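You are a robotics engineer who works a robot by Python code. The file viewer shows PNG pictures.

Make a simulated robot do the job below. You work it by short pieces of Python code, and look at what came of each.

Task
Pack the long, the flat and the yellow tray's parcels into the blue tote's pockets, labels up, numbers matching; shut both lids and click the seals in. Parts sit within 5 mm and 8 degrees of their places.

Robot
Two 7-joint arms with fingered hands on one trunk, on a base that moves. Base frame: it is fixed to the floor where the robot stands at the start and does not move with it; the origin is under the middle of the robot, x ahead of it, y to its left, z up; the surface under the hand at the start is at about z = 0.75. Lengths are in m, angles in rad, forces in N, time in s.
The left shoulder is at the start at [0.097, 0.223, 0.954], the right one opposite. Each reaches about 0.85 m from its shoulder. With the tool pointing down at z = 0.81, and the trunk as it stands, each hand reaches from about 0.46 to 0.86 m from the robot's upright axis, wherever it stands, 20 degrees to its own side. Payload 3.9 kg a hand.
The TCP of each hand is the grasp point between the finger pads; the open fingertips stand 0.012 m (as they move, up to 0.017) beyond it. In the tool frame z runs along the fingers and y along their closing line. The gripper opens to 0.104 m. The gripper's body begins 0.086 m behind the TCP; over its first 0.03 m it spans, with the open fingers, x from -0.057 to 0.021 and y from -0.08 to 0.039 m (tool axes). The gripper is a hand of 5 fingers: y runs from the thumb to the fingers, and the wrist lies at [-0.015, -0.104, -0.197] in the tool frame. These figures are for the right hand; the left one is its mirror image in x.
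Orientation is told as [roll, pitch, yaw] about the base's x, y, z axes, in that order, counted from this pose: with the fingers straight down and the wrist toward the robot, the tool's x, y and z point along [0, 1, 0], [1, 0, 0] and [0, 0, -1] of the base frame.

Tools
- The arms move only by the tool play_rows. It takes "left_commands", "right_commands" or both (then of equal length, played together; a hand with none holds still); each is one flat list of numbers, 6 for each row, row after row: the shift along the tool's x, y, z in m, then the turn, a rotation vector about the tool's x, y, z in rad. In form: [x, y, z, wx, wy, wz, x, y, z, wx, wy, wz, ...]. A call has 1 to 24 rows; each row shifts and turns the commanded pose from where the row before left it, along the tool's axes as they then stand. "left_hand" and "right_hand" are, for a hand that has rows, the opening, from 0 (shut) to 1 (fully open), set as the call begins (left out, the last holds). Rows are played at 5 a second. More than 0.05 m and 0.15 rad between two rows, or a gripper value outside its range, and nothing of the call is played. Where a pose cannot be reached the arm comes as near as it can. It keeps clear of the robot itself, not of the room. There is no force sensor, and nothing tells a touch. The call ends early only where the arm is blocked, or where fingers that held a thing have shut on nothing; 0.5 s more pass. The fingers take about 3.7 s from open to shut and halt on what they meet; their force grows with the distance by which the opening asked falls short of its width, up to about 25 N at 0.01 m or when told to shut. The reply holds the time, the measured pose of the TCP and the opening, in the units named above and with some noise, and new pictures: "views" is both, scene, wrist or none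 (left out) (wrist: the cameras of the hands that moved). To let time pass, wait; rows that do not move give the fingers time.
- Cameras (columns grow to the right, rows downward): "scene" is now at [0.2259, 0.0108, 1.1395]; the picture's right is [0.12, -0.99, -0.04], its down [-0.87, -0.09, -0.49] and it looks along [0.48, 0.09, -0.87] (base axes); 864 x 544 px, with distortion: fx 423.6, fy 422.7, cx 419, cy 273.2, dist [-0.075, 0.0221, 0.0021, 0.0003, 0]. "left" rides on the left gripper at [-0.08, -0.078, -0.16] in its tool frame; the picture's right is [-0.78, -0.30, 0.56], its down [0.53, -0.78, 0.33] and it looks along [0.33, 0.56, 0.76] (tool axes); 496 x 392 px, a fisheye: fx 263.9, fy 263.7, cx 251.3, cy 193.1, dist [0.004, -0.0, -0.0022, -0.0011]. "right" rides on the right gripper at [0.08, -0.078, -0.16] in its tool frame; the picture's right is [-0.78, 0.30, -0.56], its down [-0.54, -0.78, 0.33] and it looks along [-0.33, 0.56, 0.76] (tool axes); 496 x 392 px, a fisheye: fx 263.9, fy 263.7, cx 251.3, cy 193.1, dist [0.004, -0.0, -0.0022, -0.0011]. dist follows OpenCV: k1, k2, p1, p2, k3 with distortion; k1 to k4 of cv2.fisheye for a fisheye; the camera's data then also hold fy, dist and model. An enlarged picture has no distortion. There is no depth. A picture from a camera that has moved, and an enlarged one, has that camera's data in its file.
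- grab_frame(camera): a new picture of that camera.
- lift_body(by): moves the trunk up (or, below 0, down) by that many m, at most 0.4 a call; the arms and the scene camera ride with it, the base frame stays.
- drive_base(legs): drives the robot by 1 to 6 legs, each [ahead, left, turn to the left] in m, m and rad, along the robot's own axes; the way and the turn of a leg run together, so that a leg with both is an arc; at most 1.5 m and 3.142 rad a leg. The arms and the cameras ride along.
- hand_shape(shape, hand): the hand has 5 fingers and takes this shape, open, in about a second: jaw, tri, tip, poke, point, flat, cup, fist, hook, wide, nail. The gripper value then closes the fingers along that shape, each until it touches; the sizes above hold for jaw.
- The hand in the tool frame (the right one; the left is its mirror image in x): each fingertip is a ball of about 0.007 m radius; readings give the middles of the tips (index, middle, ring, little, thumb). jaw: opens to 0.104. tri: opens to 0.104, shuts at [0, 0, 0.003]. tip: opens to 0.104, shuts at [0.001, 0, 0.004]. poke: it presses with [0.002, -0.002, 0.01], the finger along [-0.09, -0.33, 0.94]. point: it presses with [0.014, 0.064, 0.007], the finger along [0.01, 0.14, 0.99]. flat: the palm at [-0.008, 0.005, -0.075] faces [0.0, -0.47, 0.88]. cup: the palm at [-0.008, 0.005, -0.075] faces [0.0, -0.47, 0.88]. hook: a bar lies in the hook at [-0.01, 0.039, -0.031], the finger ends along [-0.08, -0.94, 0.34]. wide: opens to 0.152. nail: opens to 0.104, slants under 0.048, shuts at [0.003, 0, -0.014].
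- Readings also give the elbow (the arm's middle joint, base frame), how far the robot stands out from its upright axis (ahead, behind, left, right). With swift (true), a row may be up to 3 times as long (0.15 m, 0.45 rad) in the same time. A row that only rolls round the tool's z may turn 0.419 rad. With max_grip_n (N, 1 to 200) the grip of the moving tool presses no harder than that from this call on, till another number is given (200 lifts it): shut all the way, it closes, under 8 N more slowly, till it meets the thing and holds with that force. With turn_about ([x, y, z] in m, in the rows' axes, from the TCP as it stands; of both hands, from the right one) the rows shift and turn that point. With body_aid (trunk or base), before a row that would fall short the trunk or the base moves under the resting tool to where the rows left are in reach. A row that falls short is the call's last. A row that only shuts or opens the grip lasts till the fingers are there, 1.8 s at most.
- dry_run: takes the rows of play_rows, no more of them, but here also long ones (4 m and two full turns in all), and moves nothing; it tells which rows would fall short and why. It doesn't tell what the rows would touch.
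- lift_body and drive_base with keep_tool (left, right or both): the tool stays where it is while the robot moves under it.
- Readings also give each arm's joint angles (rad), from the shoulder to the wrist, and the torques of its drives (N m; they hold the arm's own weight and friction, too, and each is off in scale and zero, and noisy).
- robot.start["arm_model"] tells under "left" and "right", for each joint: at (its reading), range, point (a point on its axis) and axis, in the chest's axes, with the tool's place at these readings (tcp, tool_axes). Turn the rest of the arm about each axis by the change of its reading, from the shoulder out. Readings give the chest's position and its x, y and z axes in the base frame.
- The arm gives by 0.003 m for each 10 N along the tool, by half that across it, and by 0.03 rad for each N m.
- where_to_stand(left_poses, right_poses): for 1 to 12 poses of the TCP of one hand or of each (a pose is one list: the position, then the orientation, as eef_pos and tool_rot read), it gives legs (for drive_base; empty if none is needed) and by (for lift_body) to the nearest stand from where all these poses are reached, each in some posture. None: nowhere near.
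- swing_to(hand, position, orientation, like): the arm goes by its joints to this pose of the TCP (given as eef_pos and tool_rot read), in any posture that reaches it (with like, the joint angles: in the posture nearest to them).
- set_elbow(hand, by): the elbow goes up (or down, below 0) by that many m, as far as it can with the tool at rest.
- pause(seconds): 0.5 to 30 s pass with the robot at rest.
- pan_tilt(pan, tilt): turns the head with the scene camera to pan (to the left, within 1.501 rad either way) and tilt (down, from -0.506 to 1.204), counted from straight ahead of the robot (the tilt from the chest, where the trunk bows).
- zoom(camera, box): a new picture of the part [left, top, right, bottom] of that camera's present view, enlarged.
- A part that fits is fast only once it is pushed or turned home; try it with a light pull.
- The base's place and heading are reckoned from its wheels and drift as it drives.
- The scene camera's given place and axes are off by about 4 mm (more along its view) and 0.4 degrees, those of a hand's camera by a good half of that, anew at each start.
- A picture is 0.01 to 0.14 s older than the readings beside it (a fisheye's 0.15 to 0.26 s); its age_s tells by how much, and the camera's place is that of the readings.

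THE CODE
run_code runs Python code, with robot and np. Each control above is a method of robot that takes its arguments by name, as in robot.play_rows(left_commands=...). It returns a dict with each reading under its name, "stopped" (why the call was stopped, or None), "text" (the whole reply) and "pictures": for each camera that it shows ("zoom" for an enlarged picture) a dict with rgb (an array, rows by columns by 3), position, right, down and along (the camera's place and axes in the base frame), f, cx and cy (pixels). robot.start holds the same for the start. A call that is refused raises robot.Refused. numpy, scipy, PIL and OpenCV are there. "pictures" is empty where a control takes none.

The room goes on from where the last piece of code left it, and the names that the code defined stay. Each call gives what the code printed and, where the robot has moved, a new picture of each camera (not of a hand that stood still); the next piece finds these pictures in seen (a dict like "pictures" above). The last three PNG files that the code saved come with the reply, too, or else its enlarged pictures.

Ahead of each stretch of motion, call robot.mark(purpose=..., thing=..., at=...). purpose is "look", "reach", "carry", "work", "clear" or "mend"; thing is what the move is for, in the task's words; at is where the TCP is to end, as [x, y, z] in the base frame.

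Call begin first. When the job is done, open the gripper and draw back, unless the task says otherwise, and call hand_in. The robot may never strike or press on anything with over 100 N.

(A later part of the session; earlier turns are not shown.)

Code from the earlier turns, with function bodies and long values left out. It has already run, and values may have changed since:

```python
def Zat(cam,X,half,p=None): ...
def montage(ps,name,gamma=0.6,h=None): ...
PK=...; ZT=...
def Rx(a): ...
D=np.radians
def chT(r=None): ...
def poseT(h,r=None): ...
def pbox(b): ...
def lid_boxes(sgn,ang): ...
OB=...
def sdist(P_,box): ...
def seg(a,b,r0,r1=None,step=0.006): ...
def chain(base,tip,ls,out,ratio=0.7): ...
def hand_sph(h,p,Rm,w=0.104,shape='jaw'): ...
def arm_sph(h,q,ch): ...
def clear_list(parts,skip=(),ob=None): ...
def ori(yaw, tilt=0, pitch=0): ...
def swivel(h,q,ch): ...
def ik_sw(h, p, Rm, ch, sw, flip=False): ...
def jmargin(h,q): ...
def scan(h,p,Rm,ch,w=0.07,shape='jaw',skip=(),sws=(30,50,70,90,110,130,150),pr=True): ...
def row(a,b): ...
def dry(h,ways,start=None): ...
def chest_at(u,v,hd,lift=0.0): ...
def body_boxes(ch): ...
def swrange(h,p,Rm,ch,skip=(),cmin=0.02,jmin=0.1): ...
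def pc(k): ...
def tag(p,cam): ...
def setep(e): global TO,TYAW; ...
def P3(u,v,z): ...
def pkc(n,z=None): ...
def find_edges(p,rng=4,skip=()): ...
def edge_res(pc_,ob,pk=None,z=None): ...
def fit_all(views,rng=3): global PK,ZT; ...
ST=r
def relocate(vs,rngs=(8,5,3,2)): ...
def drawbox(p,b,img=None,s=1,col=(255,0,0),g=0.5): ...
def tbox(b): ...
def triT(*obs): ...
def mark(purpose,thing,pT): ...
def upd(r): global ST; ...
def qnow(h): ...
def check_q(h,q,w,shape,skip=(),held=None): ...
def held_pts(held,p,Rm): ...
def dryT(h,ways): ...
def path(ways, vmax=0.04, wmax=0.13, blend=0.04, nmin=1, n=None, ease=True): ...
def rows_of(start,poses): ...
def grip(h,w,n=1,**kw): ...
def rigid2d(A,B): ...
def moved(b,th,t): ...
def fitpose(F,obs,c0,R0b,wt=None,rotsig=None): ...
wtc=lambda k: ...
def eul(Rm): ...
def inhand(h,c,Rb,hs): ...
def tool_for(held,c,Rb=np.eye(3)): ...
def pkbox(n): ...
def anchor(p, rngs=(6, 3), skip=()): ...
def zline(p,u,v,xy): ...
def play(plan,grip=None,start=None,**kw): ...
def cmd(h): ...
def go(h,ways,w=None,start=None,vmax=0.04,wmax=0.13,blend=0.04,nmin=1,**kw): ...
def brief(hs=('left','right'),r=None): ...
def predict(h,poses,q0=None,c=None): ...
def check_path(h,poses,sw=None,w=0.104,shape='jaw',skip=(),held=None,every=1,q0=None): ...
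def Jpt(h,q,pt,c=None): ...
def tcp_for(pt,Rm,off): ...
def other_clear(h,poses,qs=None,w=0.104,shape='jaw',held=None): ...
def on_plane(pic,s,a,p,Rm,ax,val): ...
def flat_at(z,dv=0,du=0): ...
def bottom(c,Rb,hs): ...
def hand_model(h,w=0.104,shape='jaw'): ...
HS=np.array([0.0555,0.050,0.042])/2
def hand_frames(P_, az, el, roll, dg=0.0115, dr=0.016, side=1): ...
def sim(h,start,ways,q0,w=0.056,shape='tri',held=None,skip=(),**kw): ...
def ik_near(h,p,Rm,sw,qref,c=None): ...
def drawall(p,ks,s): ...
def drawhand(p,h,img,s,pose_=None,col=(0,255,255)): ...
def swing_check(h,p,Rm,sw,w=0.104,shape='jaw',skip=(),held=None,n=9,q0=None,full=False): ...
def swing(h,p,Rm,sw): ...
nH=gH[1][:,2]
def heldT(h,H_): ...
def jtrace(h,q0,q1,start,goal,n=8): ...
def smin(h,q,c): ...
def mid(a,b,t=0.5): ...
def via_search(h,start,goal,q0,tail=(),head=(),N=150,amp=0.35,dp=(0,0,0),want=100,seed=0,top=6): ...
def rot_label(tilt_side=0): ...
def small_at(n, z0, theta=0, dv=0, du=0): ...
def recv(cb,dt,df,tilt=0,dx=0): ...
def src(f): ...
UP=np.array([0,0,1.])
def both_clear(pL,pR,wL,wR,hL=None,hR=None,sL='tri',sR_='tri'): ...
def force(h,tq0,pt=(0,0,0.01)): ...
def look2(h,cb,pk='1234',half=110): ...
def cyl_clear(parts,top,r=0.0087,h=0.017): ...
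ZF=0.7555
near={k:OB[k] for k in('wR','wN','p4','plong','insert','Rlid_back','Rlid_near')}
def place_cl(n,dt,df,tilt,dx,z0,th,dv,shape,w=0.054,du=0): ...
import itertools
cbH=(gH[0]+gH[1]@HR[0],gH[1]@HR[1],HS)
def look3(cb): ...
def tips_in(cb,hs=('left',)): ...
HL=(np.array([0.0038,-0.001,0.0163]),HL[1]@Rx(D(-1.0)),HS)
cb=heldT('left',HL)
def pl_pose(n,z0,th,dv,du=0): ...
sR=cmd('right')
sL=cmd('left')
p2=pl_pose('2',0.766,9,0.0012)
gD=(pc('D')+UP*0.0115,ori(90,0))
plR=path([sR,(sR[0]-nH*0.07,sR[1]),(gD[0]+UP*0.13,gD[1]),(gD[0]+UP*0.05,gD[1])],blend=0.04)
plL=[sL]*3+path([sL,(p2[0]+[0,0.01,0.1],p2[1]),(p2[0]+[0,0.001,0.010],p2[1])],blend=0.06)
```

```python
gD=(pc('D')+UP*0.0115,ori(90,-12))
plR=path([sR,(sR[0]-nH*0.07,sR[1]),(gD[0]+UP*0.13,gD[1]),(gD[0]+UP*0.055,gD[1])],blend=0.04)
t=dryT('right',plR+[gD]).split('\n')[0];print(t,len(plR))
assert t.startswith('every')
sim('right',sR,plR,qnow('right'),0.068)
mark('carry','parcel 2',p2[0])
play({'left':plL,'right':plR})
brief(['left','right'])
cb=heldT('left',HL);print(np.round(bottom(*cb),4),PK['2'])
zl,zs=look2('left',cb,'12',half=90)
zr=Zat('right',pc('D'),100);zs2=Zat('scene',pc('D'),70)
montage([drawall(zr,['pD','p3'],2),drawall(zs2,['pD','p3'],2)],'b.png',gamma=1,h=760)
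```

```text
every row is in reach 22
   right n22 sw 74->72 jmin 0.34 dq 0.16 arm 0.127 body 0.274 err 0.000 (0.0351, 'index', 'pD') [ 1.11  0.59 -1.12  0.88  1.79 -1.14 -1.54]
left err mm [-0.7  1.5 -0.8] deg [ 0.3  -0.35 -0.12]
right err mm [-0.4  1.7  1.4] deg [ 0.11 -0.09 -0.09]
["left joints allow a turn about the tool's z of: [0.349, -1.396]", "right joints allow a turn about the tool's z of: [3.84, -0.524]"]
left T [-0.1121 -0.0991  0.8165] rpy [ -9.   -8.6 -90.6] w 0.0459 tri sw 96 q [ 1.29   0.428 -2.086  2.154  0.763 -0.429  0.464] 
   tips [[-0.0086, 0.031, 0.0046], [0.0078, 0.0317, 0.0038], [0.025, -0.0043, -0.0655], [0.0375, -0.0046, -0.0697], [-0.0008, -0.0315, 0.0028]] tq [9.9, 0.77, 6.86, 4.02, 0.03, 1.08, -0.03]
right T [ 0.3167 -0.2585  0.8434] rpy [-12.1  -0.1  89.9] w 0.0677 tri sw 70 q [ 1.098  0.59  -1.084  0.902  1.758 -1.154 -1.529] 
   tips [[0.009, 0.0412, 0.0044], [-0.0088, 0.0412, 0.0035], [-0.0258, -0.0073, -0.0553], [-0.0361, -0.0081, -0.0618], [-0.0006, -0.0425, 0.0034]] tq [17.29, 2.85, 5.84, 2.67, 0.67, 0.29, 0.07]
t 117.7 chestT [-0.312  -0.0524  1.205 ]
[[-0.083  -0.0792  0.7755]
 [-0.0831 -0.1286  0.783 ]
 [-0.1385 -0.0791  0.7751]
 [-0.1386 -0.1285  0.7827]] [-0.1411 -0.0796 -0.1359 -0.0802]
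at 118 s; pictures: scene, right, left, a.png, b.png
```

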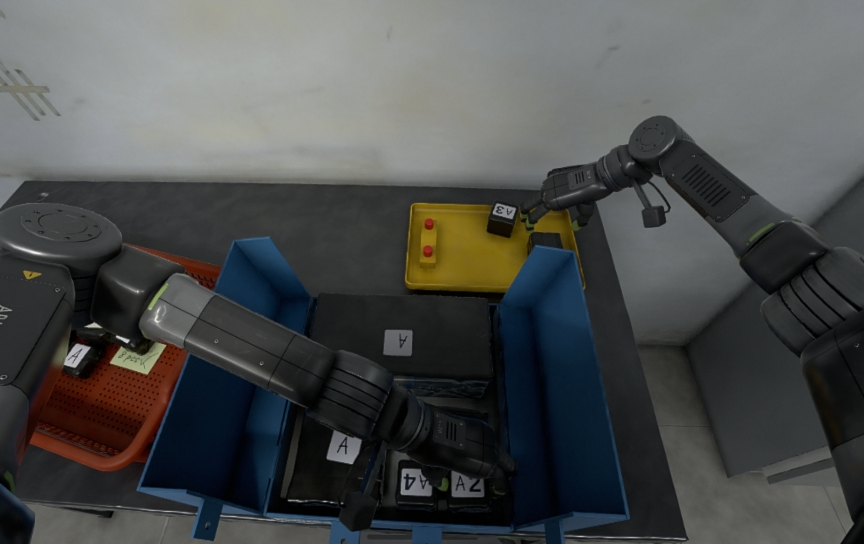

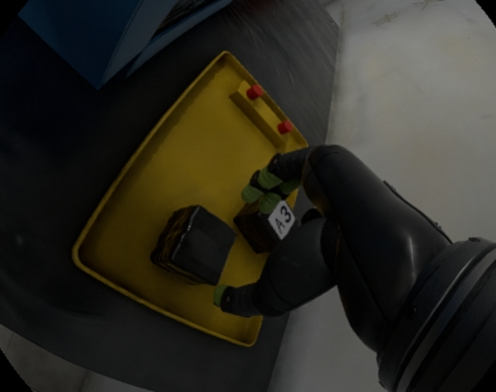

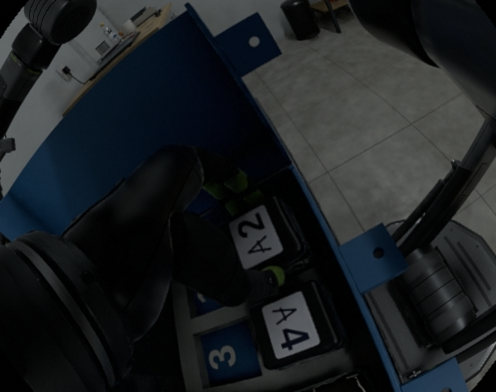

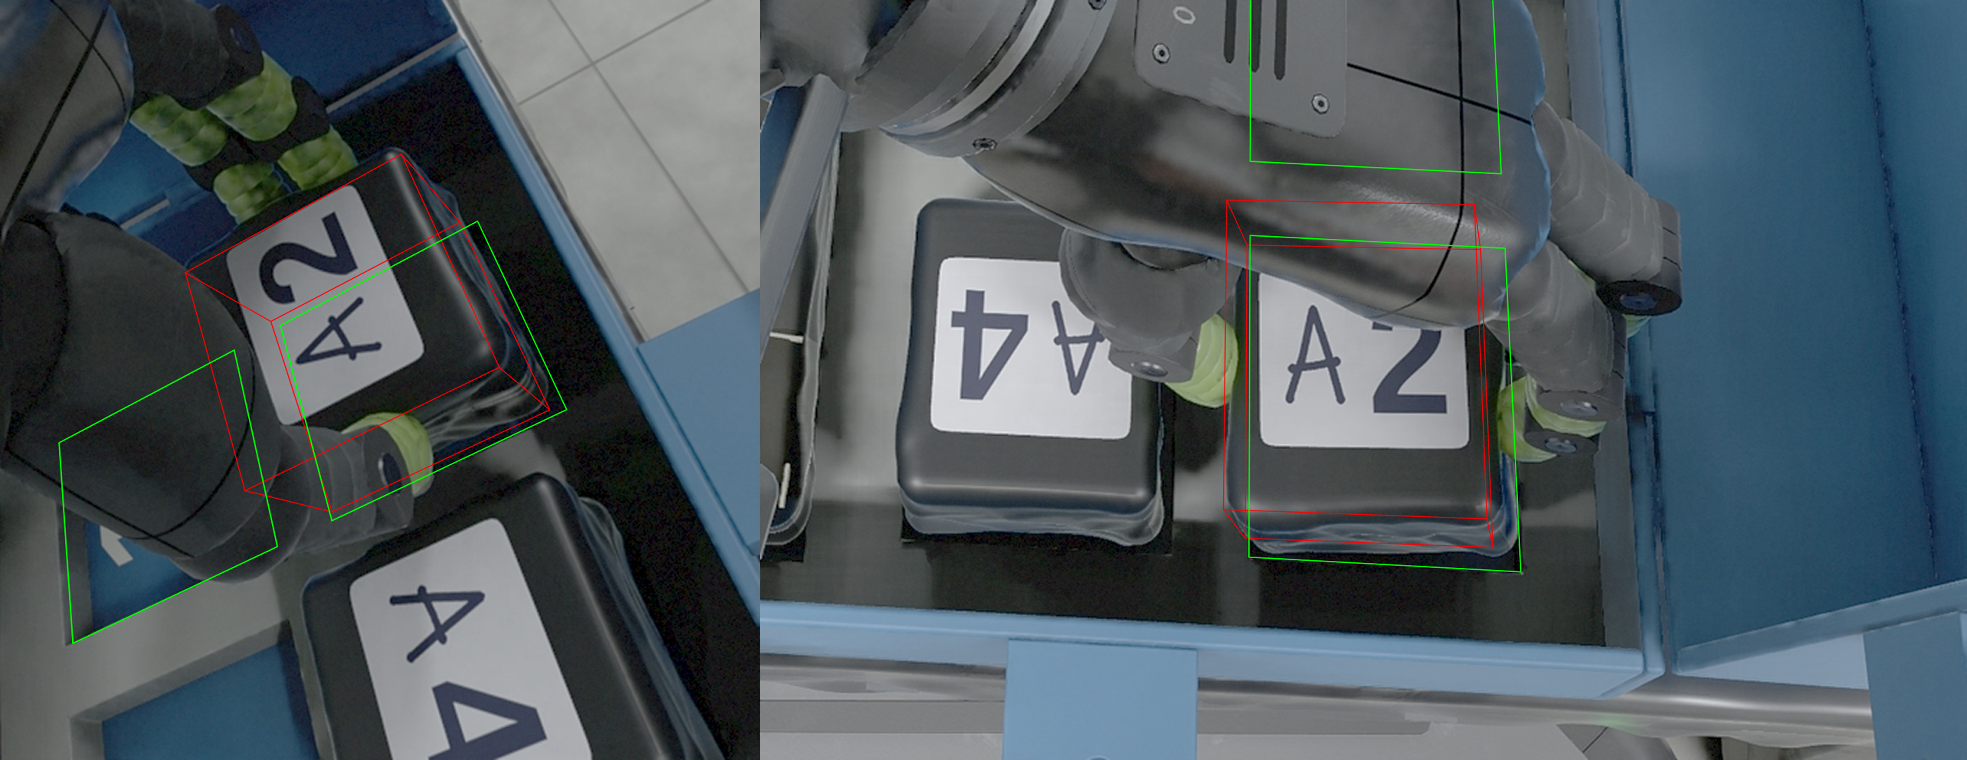

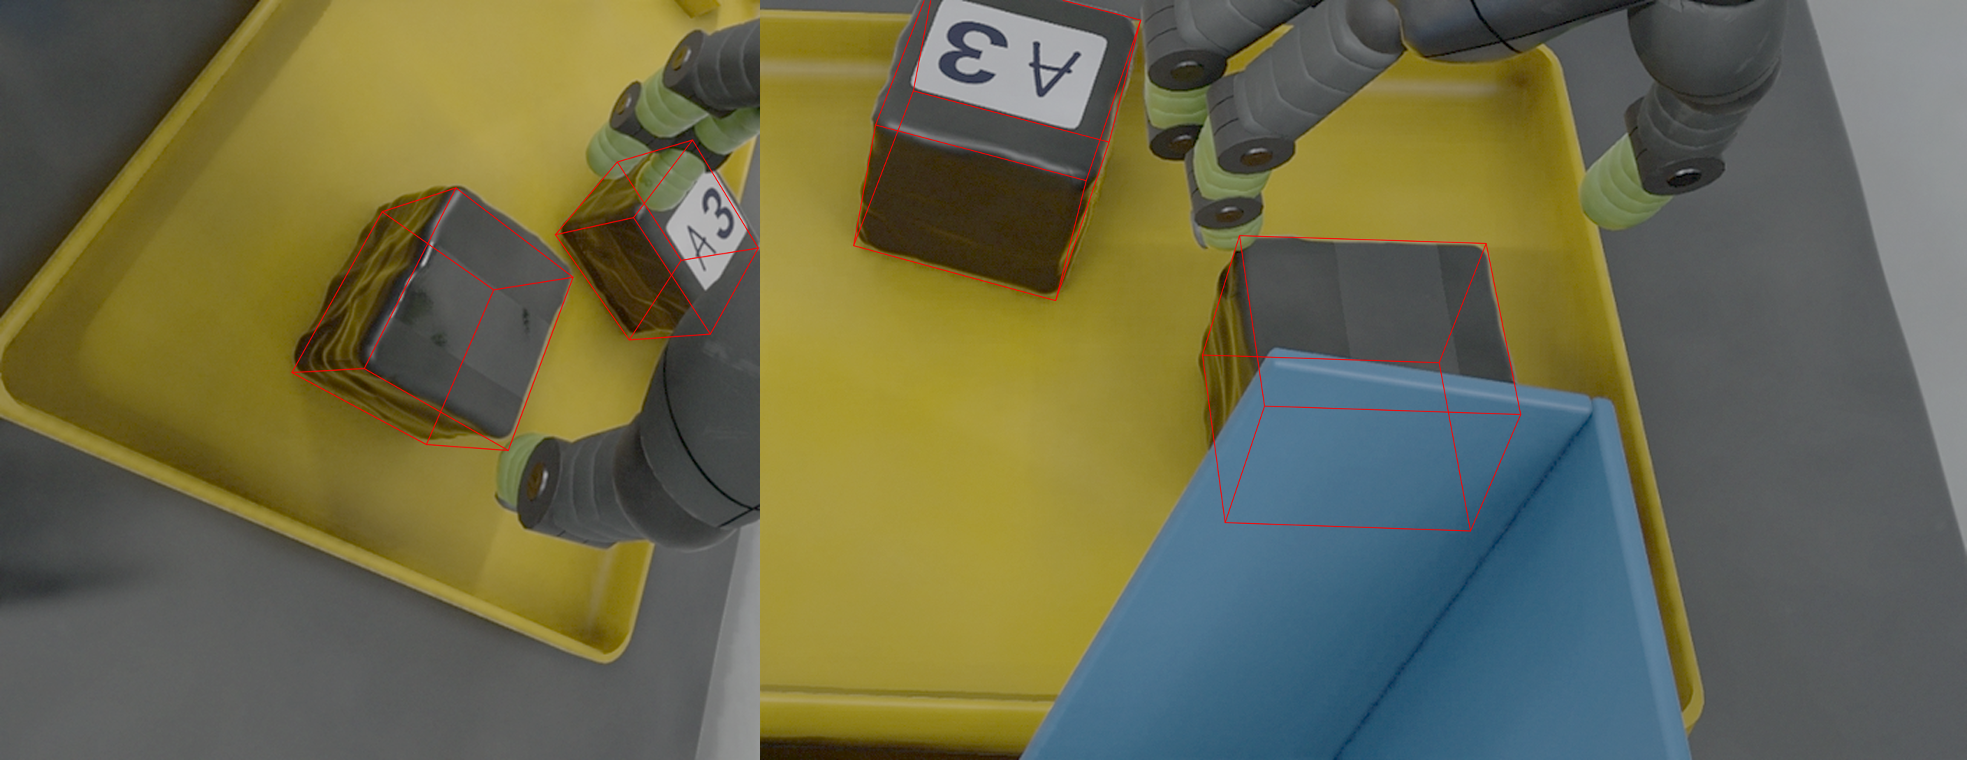

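```python
tq0=np.array(ST['left_joint torques'])
HL=(np.array([0.0036,0.0,0.0163]),HL[1],HS)
def nudge(h,H,d=(0,0,0),rot=np.eye(3),pt=(0,0,0)):
    # the commanded pose, shifted by d and turned by rot about a point of the held thing
    p,Rm=cmd(h);X=p+Rm@(H[0]+H[1]@np.array(pt,float));return (X+rot@(p-X)+np.array(d),rot@Rm)
t_=nudge('left',HL,(0.0007,-0.0003,-0.0098),Rx(D(0.5)),(0,HS[1],-HS[2]))
go('left',[t_],vmax=0.008)
brief(['left']);print(force('left',tq0))
cb=heldT('left',HL);print(np.round(bottom(*cb),4),PK['2'])
print([clear_list(hand_sph('left',*poseT('left'),w,'tri'),ob=near)[:2] for w in(0.047,0.0515)])
zl,zs=look2('left',cb,'2',half=80)
```

```text
left err mm [0.  0.3 0.1] deg [ 0.38 -0.13 -0.05]
["left joints allow a turn about the tool's z of: [0.349, -1.571]"]
left T [-0.1107 -0.1009  0.8074] rpy [ -9.2  -8.  -90.5] w 0.0459 tri sw 96 q [ 1.278  0.412 -2.096  2.121  0.768 -0.421  0.456] 
   tips [[-0.0086, 0.031, 0.0046], [0.0078, 0.0317, 0.0038], [0.025, -0.0043, -0.0655], [0.0375, -0.0046, -0.0697], [-0.0008, -0.0315, 0.0028]] tq [10.34, 0.08, 6.72, 3.94, 0.14, 1.06, 0.0]
t 118.7 chestT [-0.313  -0.0527  1.2049]
[ 0.1 -1.  -0.4]
[[-0.082  -0.0815  0.7666]
 [-0.082  -0.131   0.7737]
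 [-0.1375 -0.0815  0.7665]
 [-0.1375 -0.131   0.7736]] [-0.1411 -0.0796 -0.1359 -0.0802]
[[(0.0009, 'middle', 'wR'), (0.0024, 'thumb', 'p4')], [(0.0005, 'thumb', 'p4'), (0.0006, 'middle', 'wR')]]
at 119 s; pictures: scene, left, a.png
```

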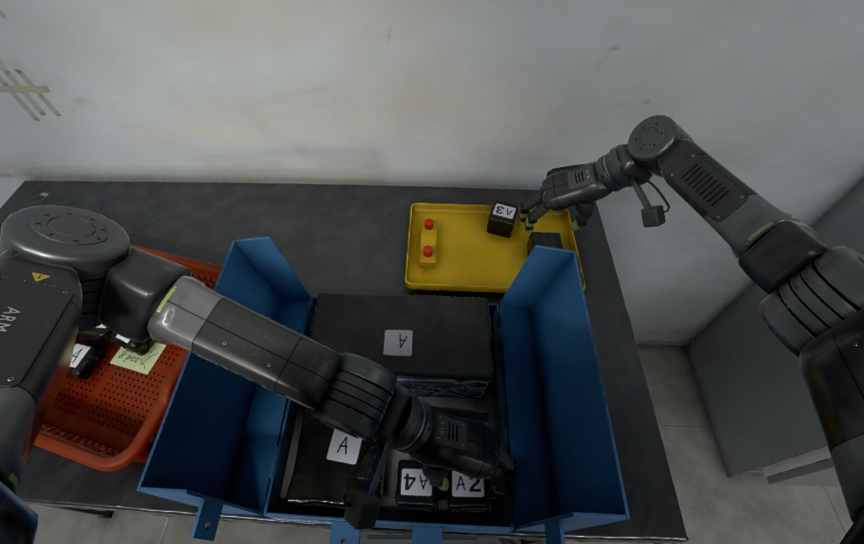

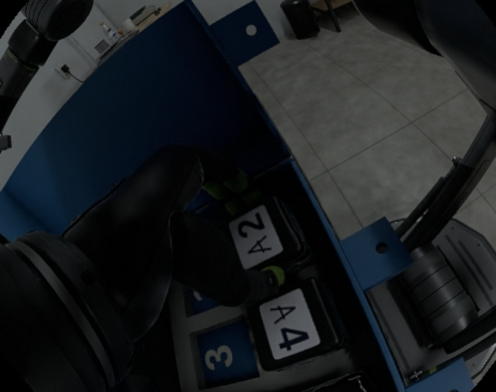

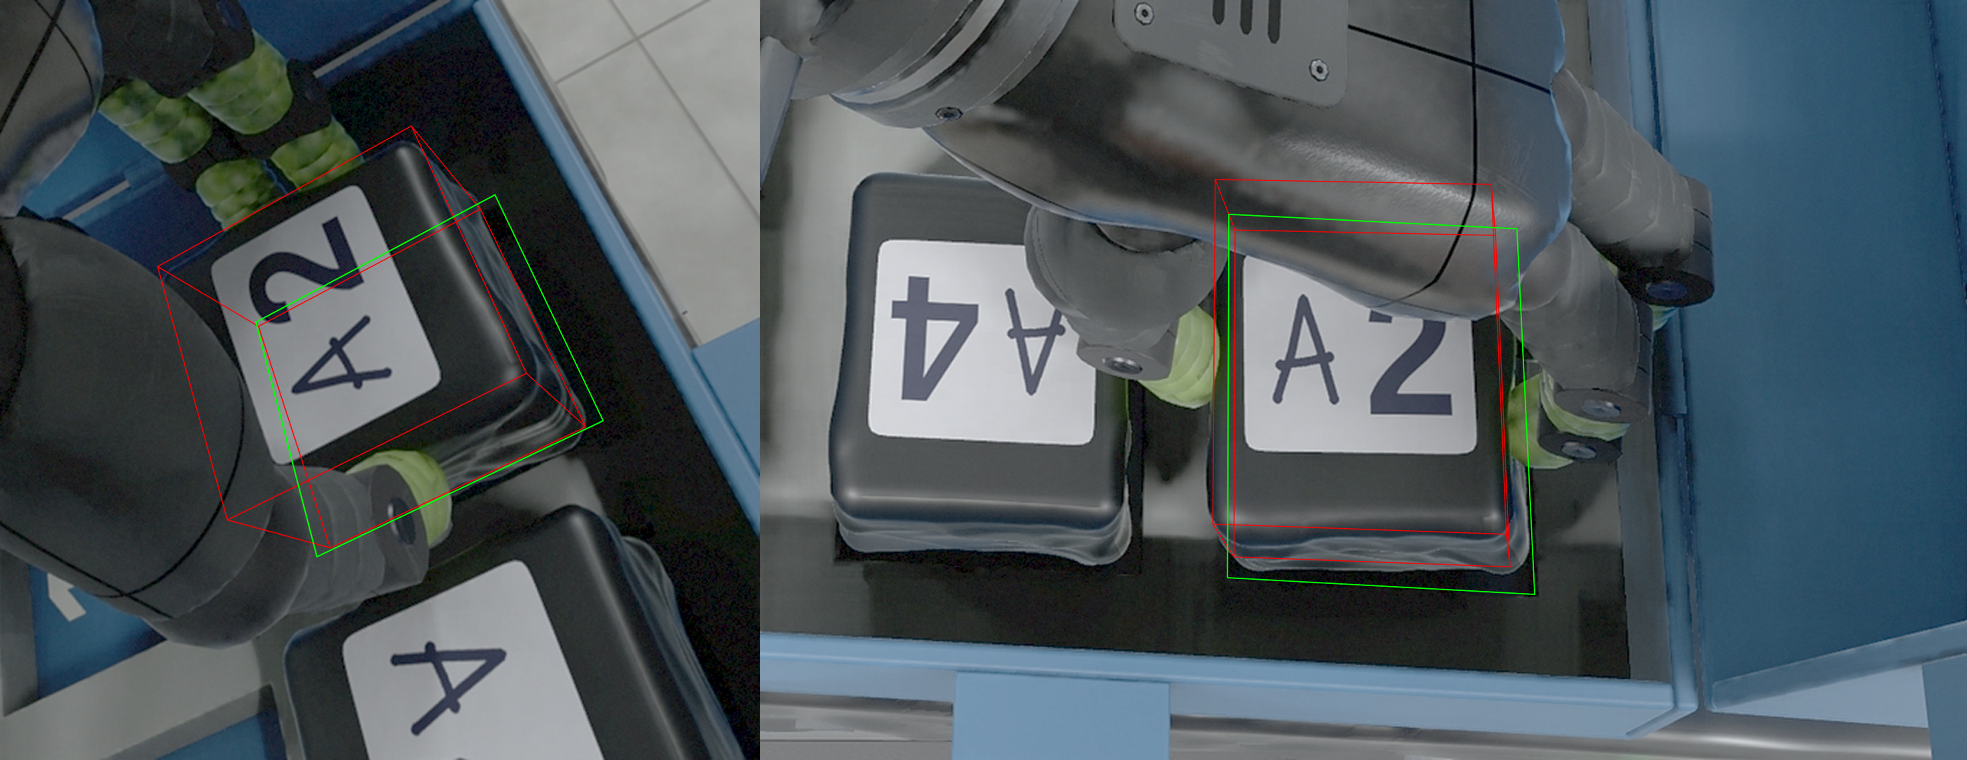

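```python
mark('clear','parcel 2',cmd('left')[0]+UP*0.08)
grip('left',0.0525)
brief(['left']);print(force('left',tq0))
OB['p2']=(pkc('2',ZF+HS[2]),np.eye(3),HS)
zl,zs=look2('left',OB['p2'],'2',half=80)
```

```text
left T [-0.1109 -0.1012  0.8073] rpy [ -9.2  -8.1 -90.6] w 0.0522 tri sw 96 q [ 1.276  0.412 -2.096  2.121  0.766 -0.421  0.456] 
   tips [[-0.0089, 0.034, 0.0041], [0.0082, 0.0333, 0.0044], [0.025, -0.0043, -0.0655], [0.0375, -0.0046, -0.0697], [-0.0003, -0.0331, 0.0031]] tq [9.85, 0.77, 5.84, 3.49, 0.08, 0.81, -0.05]
t 120.0 chestT [-0.3131 -0.0527  1.2049]
[-0.1  0.3 -2.2]
at 120 s; pictures: scene, left, a.png
```

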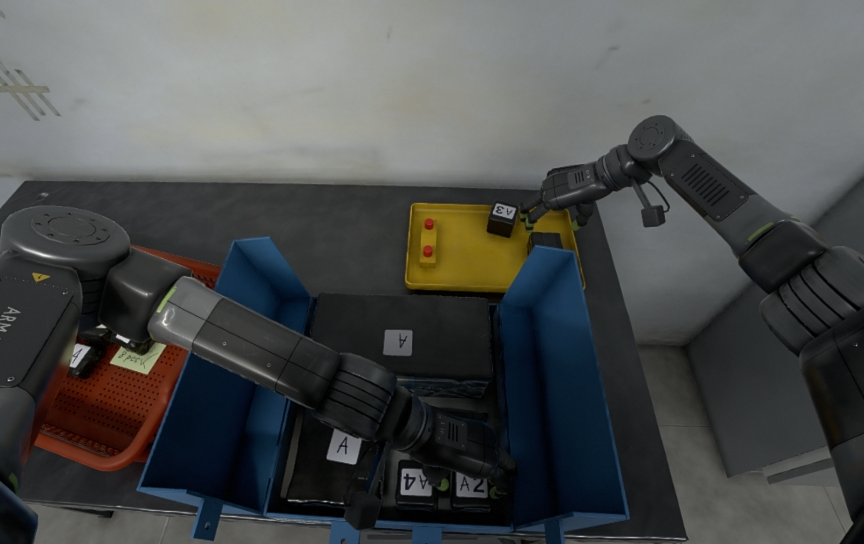

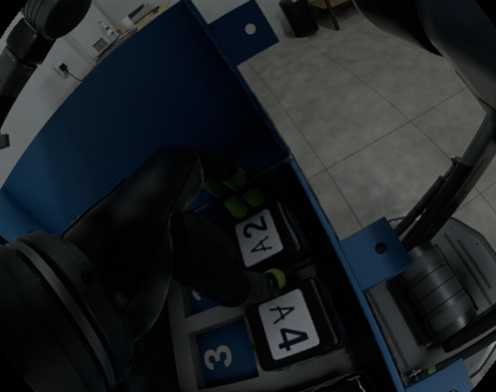

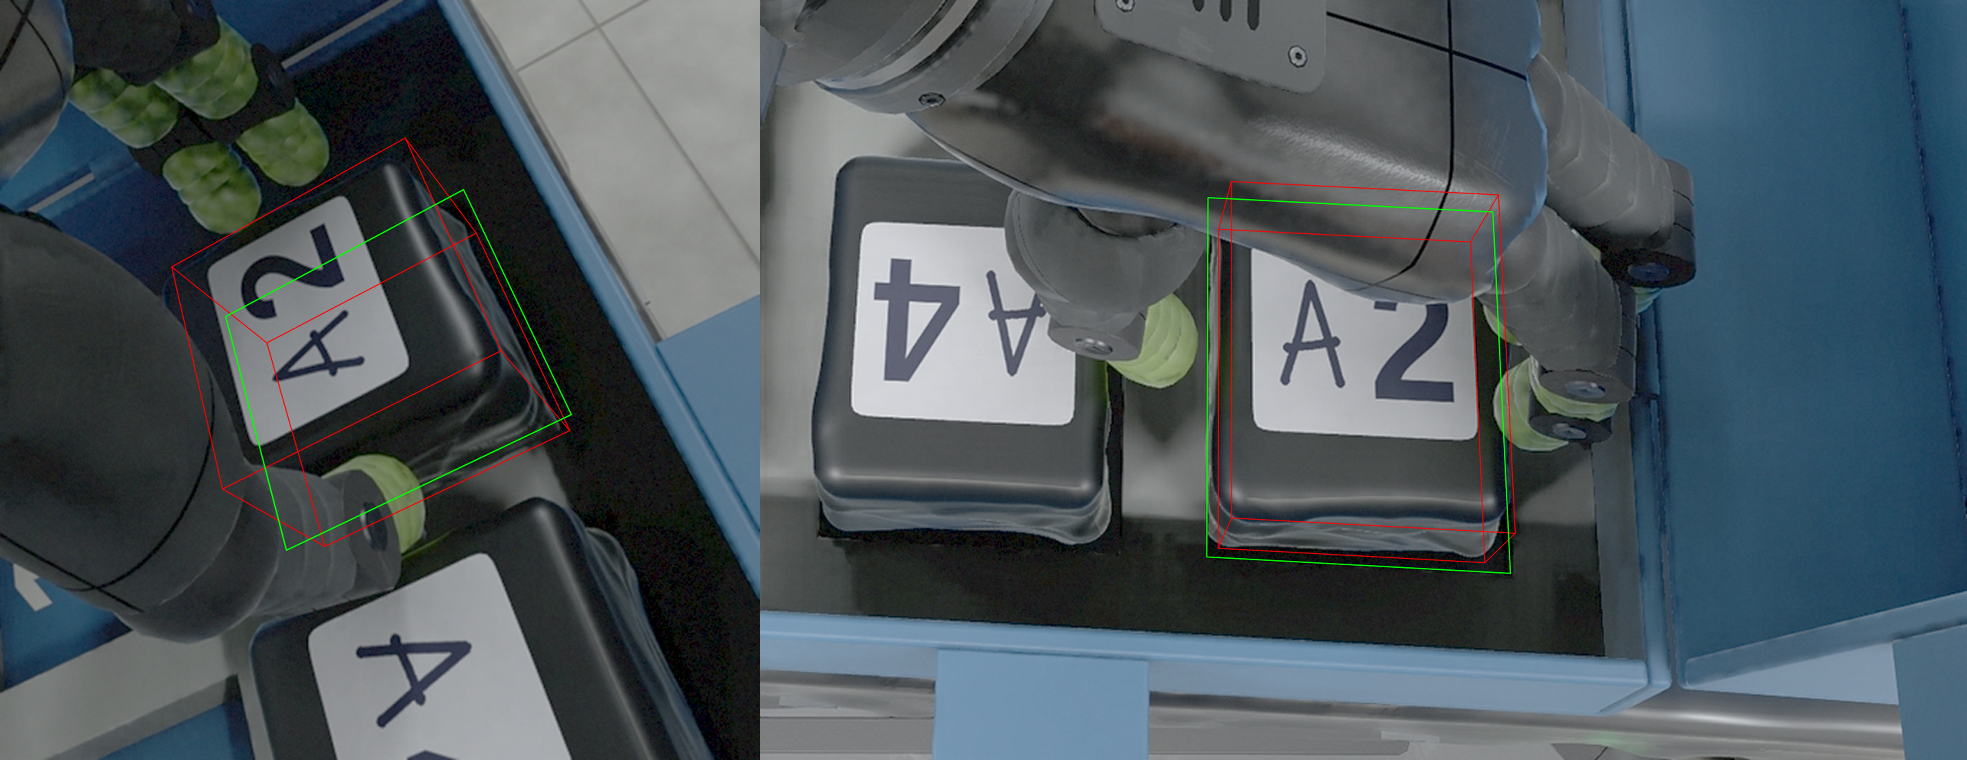

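```python
OB['p2']=(pkc('2',ZF+HS[2])+[0.001,0.0005,0],np.eye(3),HS)
p,Rm=cmd('left')
mark('clear','parcel 2',p+[0.02,0.008,0.075])
go('left',[(p+[0.001,0.001,0.025],Rm),(p+[0.02,0.008,0.075],Rm)],blend=0.015)
gD2=(gD[0]+np.array([0.0,-0.0012,0]),gD[1])
mark('reach','the last face-down parcel',gD2[0])
go('right',[gD2],w=0.067,vmax=0.02)
brief(['left','right']);tips_in(OB['pD'],['right'])
zr=Zat('right',pc('D'),100);zs2=Zat('scene',pc('D'),70)
montage([drawhand(zr,'right',drawall(zr,['pD'],2),2),drawhand(zs2,'right',drawall(zs2,['pD','p3'],2),2)],'b.png',gamma=1,h=760)
```

```text
left err mm [ 0.1  1.  -0.8] deg [ 0.26 -0.07 -0.05]
["left joints allow a turn about the tool's z of: [1.745, -1.571]"]
right err mm [ 1.8 -0.3 -0.8] deg [ 0.11 -0.09 -0.09]
["right joints allow a turn about the tool's z of: [0.698, -0.349]"]
left T [-0.0909 -0.0923  0.8813] rpy [ -9.1  -8.1 -90.6] w 0.0524 tri sw 105 q [ 1.548  0.428 -2.101  2.238  0.991 -0.384  0.461] 
   tips [[-0.0082, 0.0328, 0.004], [0.0082, 0.0333, 0.0044], [0.0254, -0.0073, -0.0551], [0.036, -0.0087, -0.063], [0.0006, -0.0349, 0.0033]] tq [10.75, 0.54, 6.91, 2.07, 0.1, 1.1, -0.02]
right T [ 0.319  -0.2616  0.7862] rpy [-12.1  -0.1  89.9] w 0.0677 tri sw 68 q [ 1.037  0.501 -1.052  0.714  1.761 -1.117 -1.688] 
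   tips [[0.009, 0.0412, 0.0044], [-0.0087, 0.0394, 0.0038], [-0.0258, -0.0073, -0.0553], [-0.0361, -0.0081, -0.0618], [-0.0006, -0.0425, 0.0034]] tq [17.37, 1.93, 5.24, 2.72, 0.71, 0.18, -0.04]
t 122.7 chestT [-0.313  -0.0525  1.2053]
right [[0.0398, 0.006, 0.0046], [0.0379, -0.0112, 0.0089], [-0.044, -0.0031, 0.0074]]
at 123 s; pictures: scene, right, left, b.png
```

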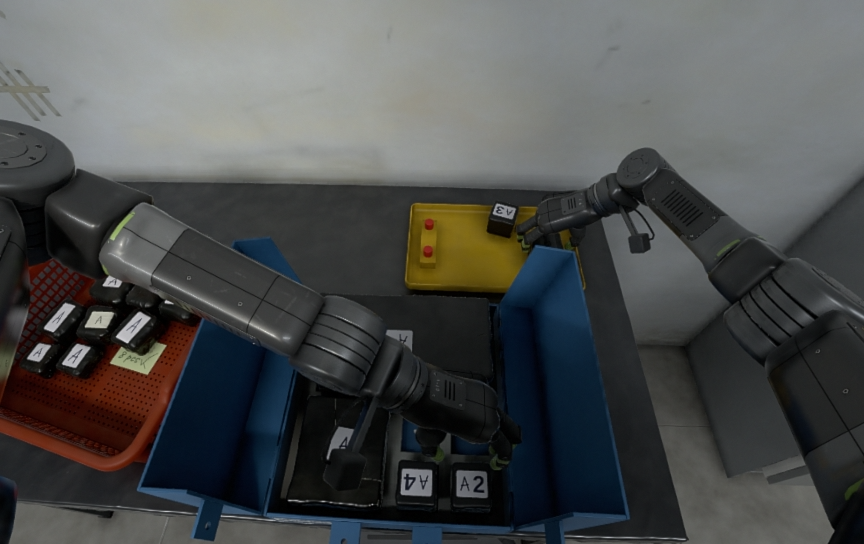

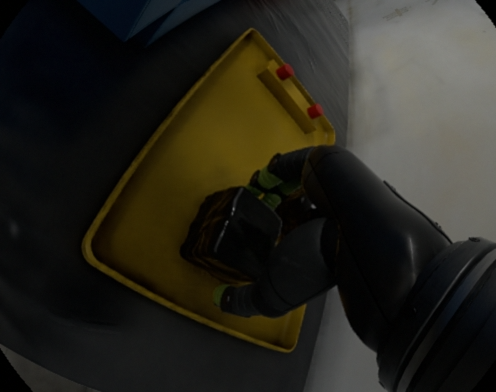

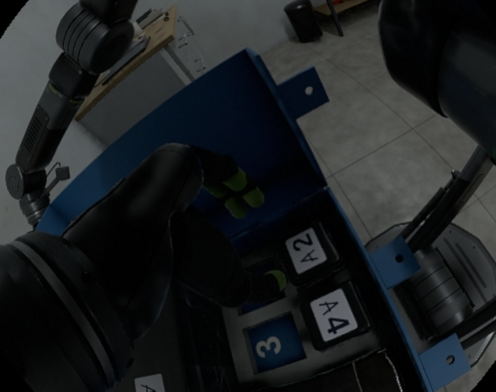

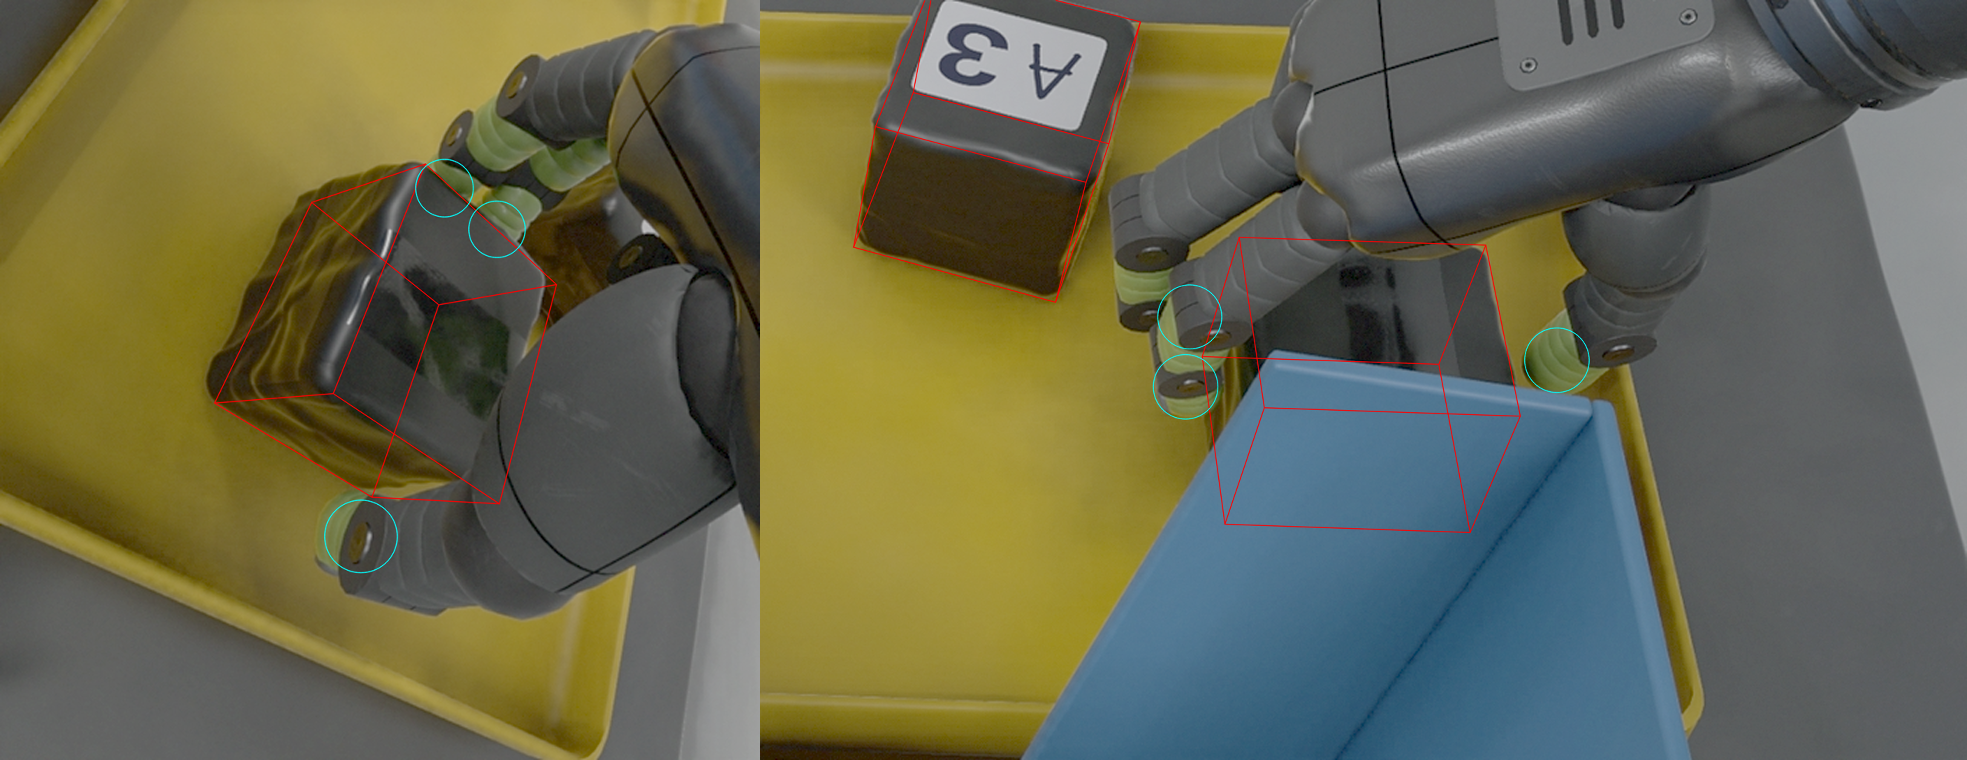

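```python
p,Rm=cmd('right');t_=(p+np.array([-0.0015,0.0017,0]),Rm)
play({'right':[t_]*4},{'right':0.044},max_grip_n=14)
brief(['right'])
Rb=OB['pD'][1]@np.diag([1,-1,-1.])
HR=inhand('right',pc('D'),Rb,HS);print(np.round(HR[0],4),np.round(HR[1],3))
zr=Zat('right',pc('D'),100);zs2=Zat('scene',pc('D'),70)
montage([drawall(zr,['pD'],2),drawall(zs2,['pD'],2)],'b.png',gamma=1,h=760)
OBD=OB.pop('pD')
sR=cmd('right');sL=cmd('left')
gH1=tool_for(HR,cbH[0],cbH[1])
scan('right',*gH1,chT(),0.052,'tri',sws=(40,50,60,70,80,90))
oR=via_search('right',sR,gH1,qnow('right'),head=[(sR[0]+UP*0.12,sR[1])],N=40,want=55,top=3)
near['p2']=OB['p2']
for tilt in (0,3,6):
    best=[]
    for dt,th in itertools.product((0.008,0.011,0.014,0.017),(6,8,10,12)):
        for z0 in np.arange(0.756,0.775,0.001):
            dv=0.0027-max(0,ZT-z0)*np.tan(D(th))-0.001
            cl=place_cl('1',dt,0.0068,tilt,0,z0,th,dv,'tri',w=0.053)
            if cl[0][0]>0.0008:best.append((round(z0-ZF+0.025*np.sin(D(th)),4),round(z0,3),dt,th,round(dv,4),cl[:4]));break
    best.sort();print(tilt)
    for b in best[:4]:print('    ',*b)
```

```text
right err mm [ 2.1 -0.2 -0.8] deg [ 0.11 -0.09 -0.09]
["right joints allow a turn about the tool's z of: [0.698, -0.349]"]
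right T [ 0.3178 -0.2599  0.7862] rpy [-12.1  -0.1  89.9] w 0.0518 tri sw 68 q [ 1.031  0.51  -1.054  0.74   1.758 -1.112 -1.67 ] 
   tips [[0.0078, 0.034, 0.0032], [-0.0086, 0.0339, 0.0039], [-0.0233, -0.0069, -0.0612], [-0.0363, -0.0081, -0.0677], [0.0, -0.035, 0.0032]] tq [17.34, 2.67, 5.3, 3.15, 0.72, 0.23, 0.04]
t 124.0 chestT [-0.3129 -0.0524  1.2053]
[ 0.0029 -0.0003  0.0103] [[ 0.002 -0.978  0.209]
 [ 1.     0.002 -0.002]
 [ 0.002  0.209  0.978]]
  hand [(0.1472, 'palm', 'Rlid_far'), (0.1669, 'palm', 'Rlid_top'), (0.2553, 'palm', 'plong')] 
  q4 1.74 40:j0.77 c0.128 | 50:j0.77 c0.152 | 60:j0.77 c0.171 | 70:j0.69 c0.181 | 80:j0.47 c0.182 | 90:j0.20 c0.182
0.00 [0. 0. 0.] n21 sw 70 smin 0.063 dq 0.16 j 0.63 [ 1.14  0.86 -1.02  1.74  2.17 -0.73  0.85]
0.01 [0.01 0.   0.  ] n21 sw 70 smin 0.063 dq 0.16 j 0.63 [ 1.14  0.86 -1.02  1.74  2.17 -0.73  0.85]
0.02 [ 0.01 -0.    0.01] n21 sw 70 smin 0.063 dq 0.16 j 0.62 [ 1.14  0.86 -1.02  1.74  2.17 -0.73  0.85]
0
     0.0057 0.756 0.011 12 -0.001 [(0.001, 'middle', 'wR'), (0.0024, 'little', 'plong'), (0.0053, 'middle', 'Rlid_back'), (0.0083, 'thumb', 'insert')]
     0.0057 0.756 0.014 12 -0.001 [(0.0018, 'little', 'plong'), (0.0019, 'middle', 'wR'), (0.0053, 'thumb', 'insert'), (0.0062, 'middle', 'Rlid_back')]
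     0.0057 0.756 0.017 12 -0.001 [(0.0015, 'little', 'plong'), (0.0023, 'thumb', 'insert'), (0.0029, 'middle', 'wR'), (0.0072, 'middle', 'Rlid_back')]
     0.0058 0.757 0.017 10 -0.0004 [(0.0011, 'middle', 'wR'), (0.0016, 'little', 'plong'), (0.0038, 'thumb', 'insert'), (0.0055, 'middle', 'Rlid_back')]
3
     0.0057 0.756 0.011 12 -0.001 [(0.0013, 'middle', 'wR'), (0.0055, 'middle', 'Rlid_back'), (0.0064, 'little', 'plong'), (0.0083, 'thumb', 'insert')]
     0.0057 0.756 0.014 12 -0.001 [(0.0023, 'middle', 'wR'), (0.0053, 'thumb', 'insert'), (0.0058, 'little', 'plong'), (0.0064, 'middle', 'Rlid_back')]
     0.0057 0.756 0.017 12 -0.001 [(0.0023, 'thumb', 'insert'), (0.0033, 'middle', 'wR'), (0.0053, 'little', 'plong'), (0.0074, 'middle', 'Rlid_back')]
     0.0058 0.757 0.017 10 -0.0004 [(0.0015, 'middle', 'wR'), (0.0038, 'thumb', 'insert'), (0.0055, 'little', 'plong'), (0.0058, 'middle', 'Rlid_back')]
6
     0.0048 0.756 0.017 10 -0.0005 [(0.0011, 'middle', 'wR'), (0.0028, 'thumb', 'insert'), (0.0056, 'middle', 'Rlid_back'), (0.0092, 'little', 'plong')]
     0.0057 0.756 0.011 12 -0.001 [(0.0017, 'middle', 'wR'), (0.0057, 'middle', 'Rlid_back'), (0.0083, 'thumb', 'insert'), (0.0099, 'little', 'plong')]
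     0.0057 0.756 0.014 12 -0.001 [(0.0027, 'middle', 'wR'), (0.0053, 'thumb', 'insert'), (0.0067, 'middle', 'Rlid_back'), (0.0097, 'little', 'plong')]
     0.0057 0.756 0.017 12 -0.001 [(0.0023, 'thumb', 'insert'), (0.0037, 'middle', 'wR'), (0.0077, 'middle', 'Rlid_back'), (0.0092, 'little', 'plong')]
at 124 s; pictures: scene, right, b.png
```

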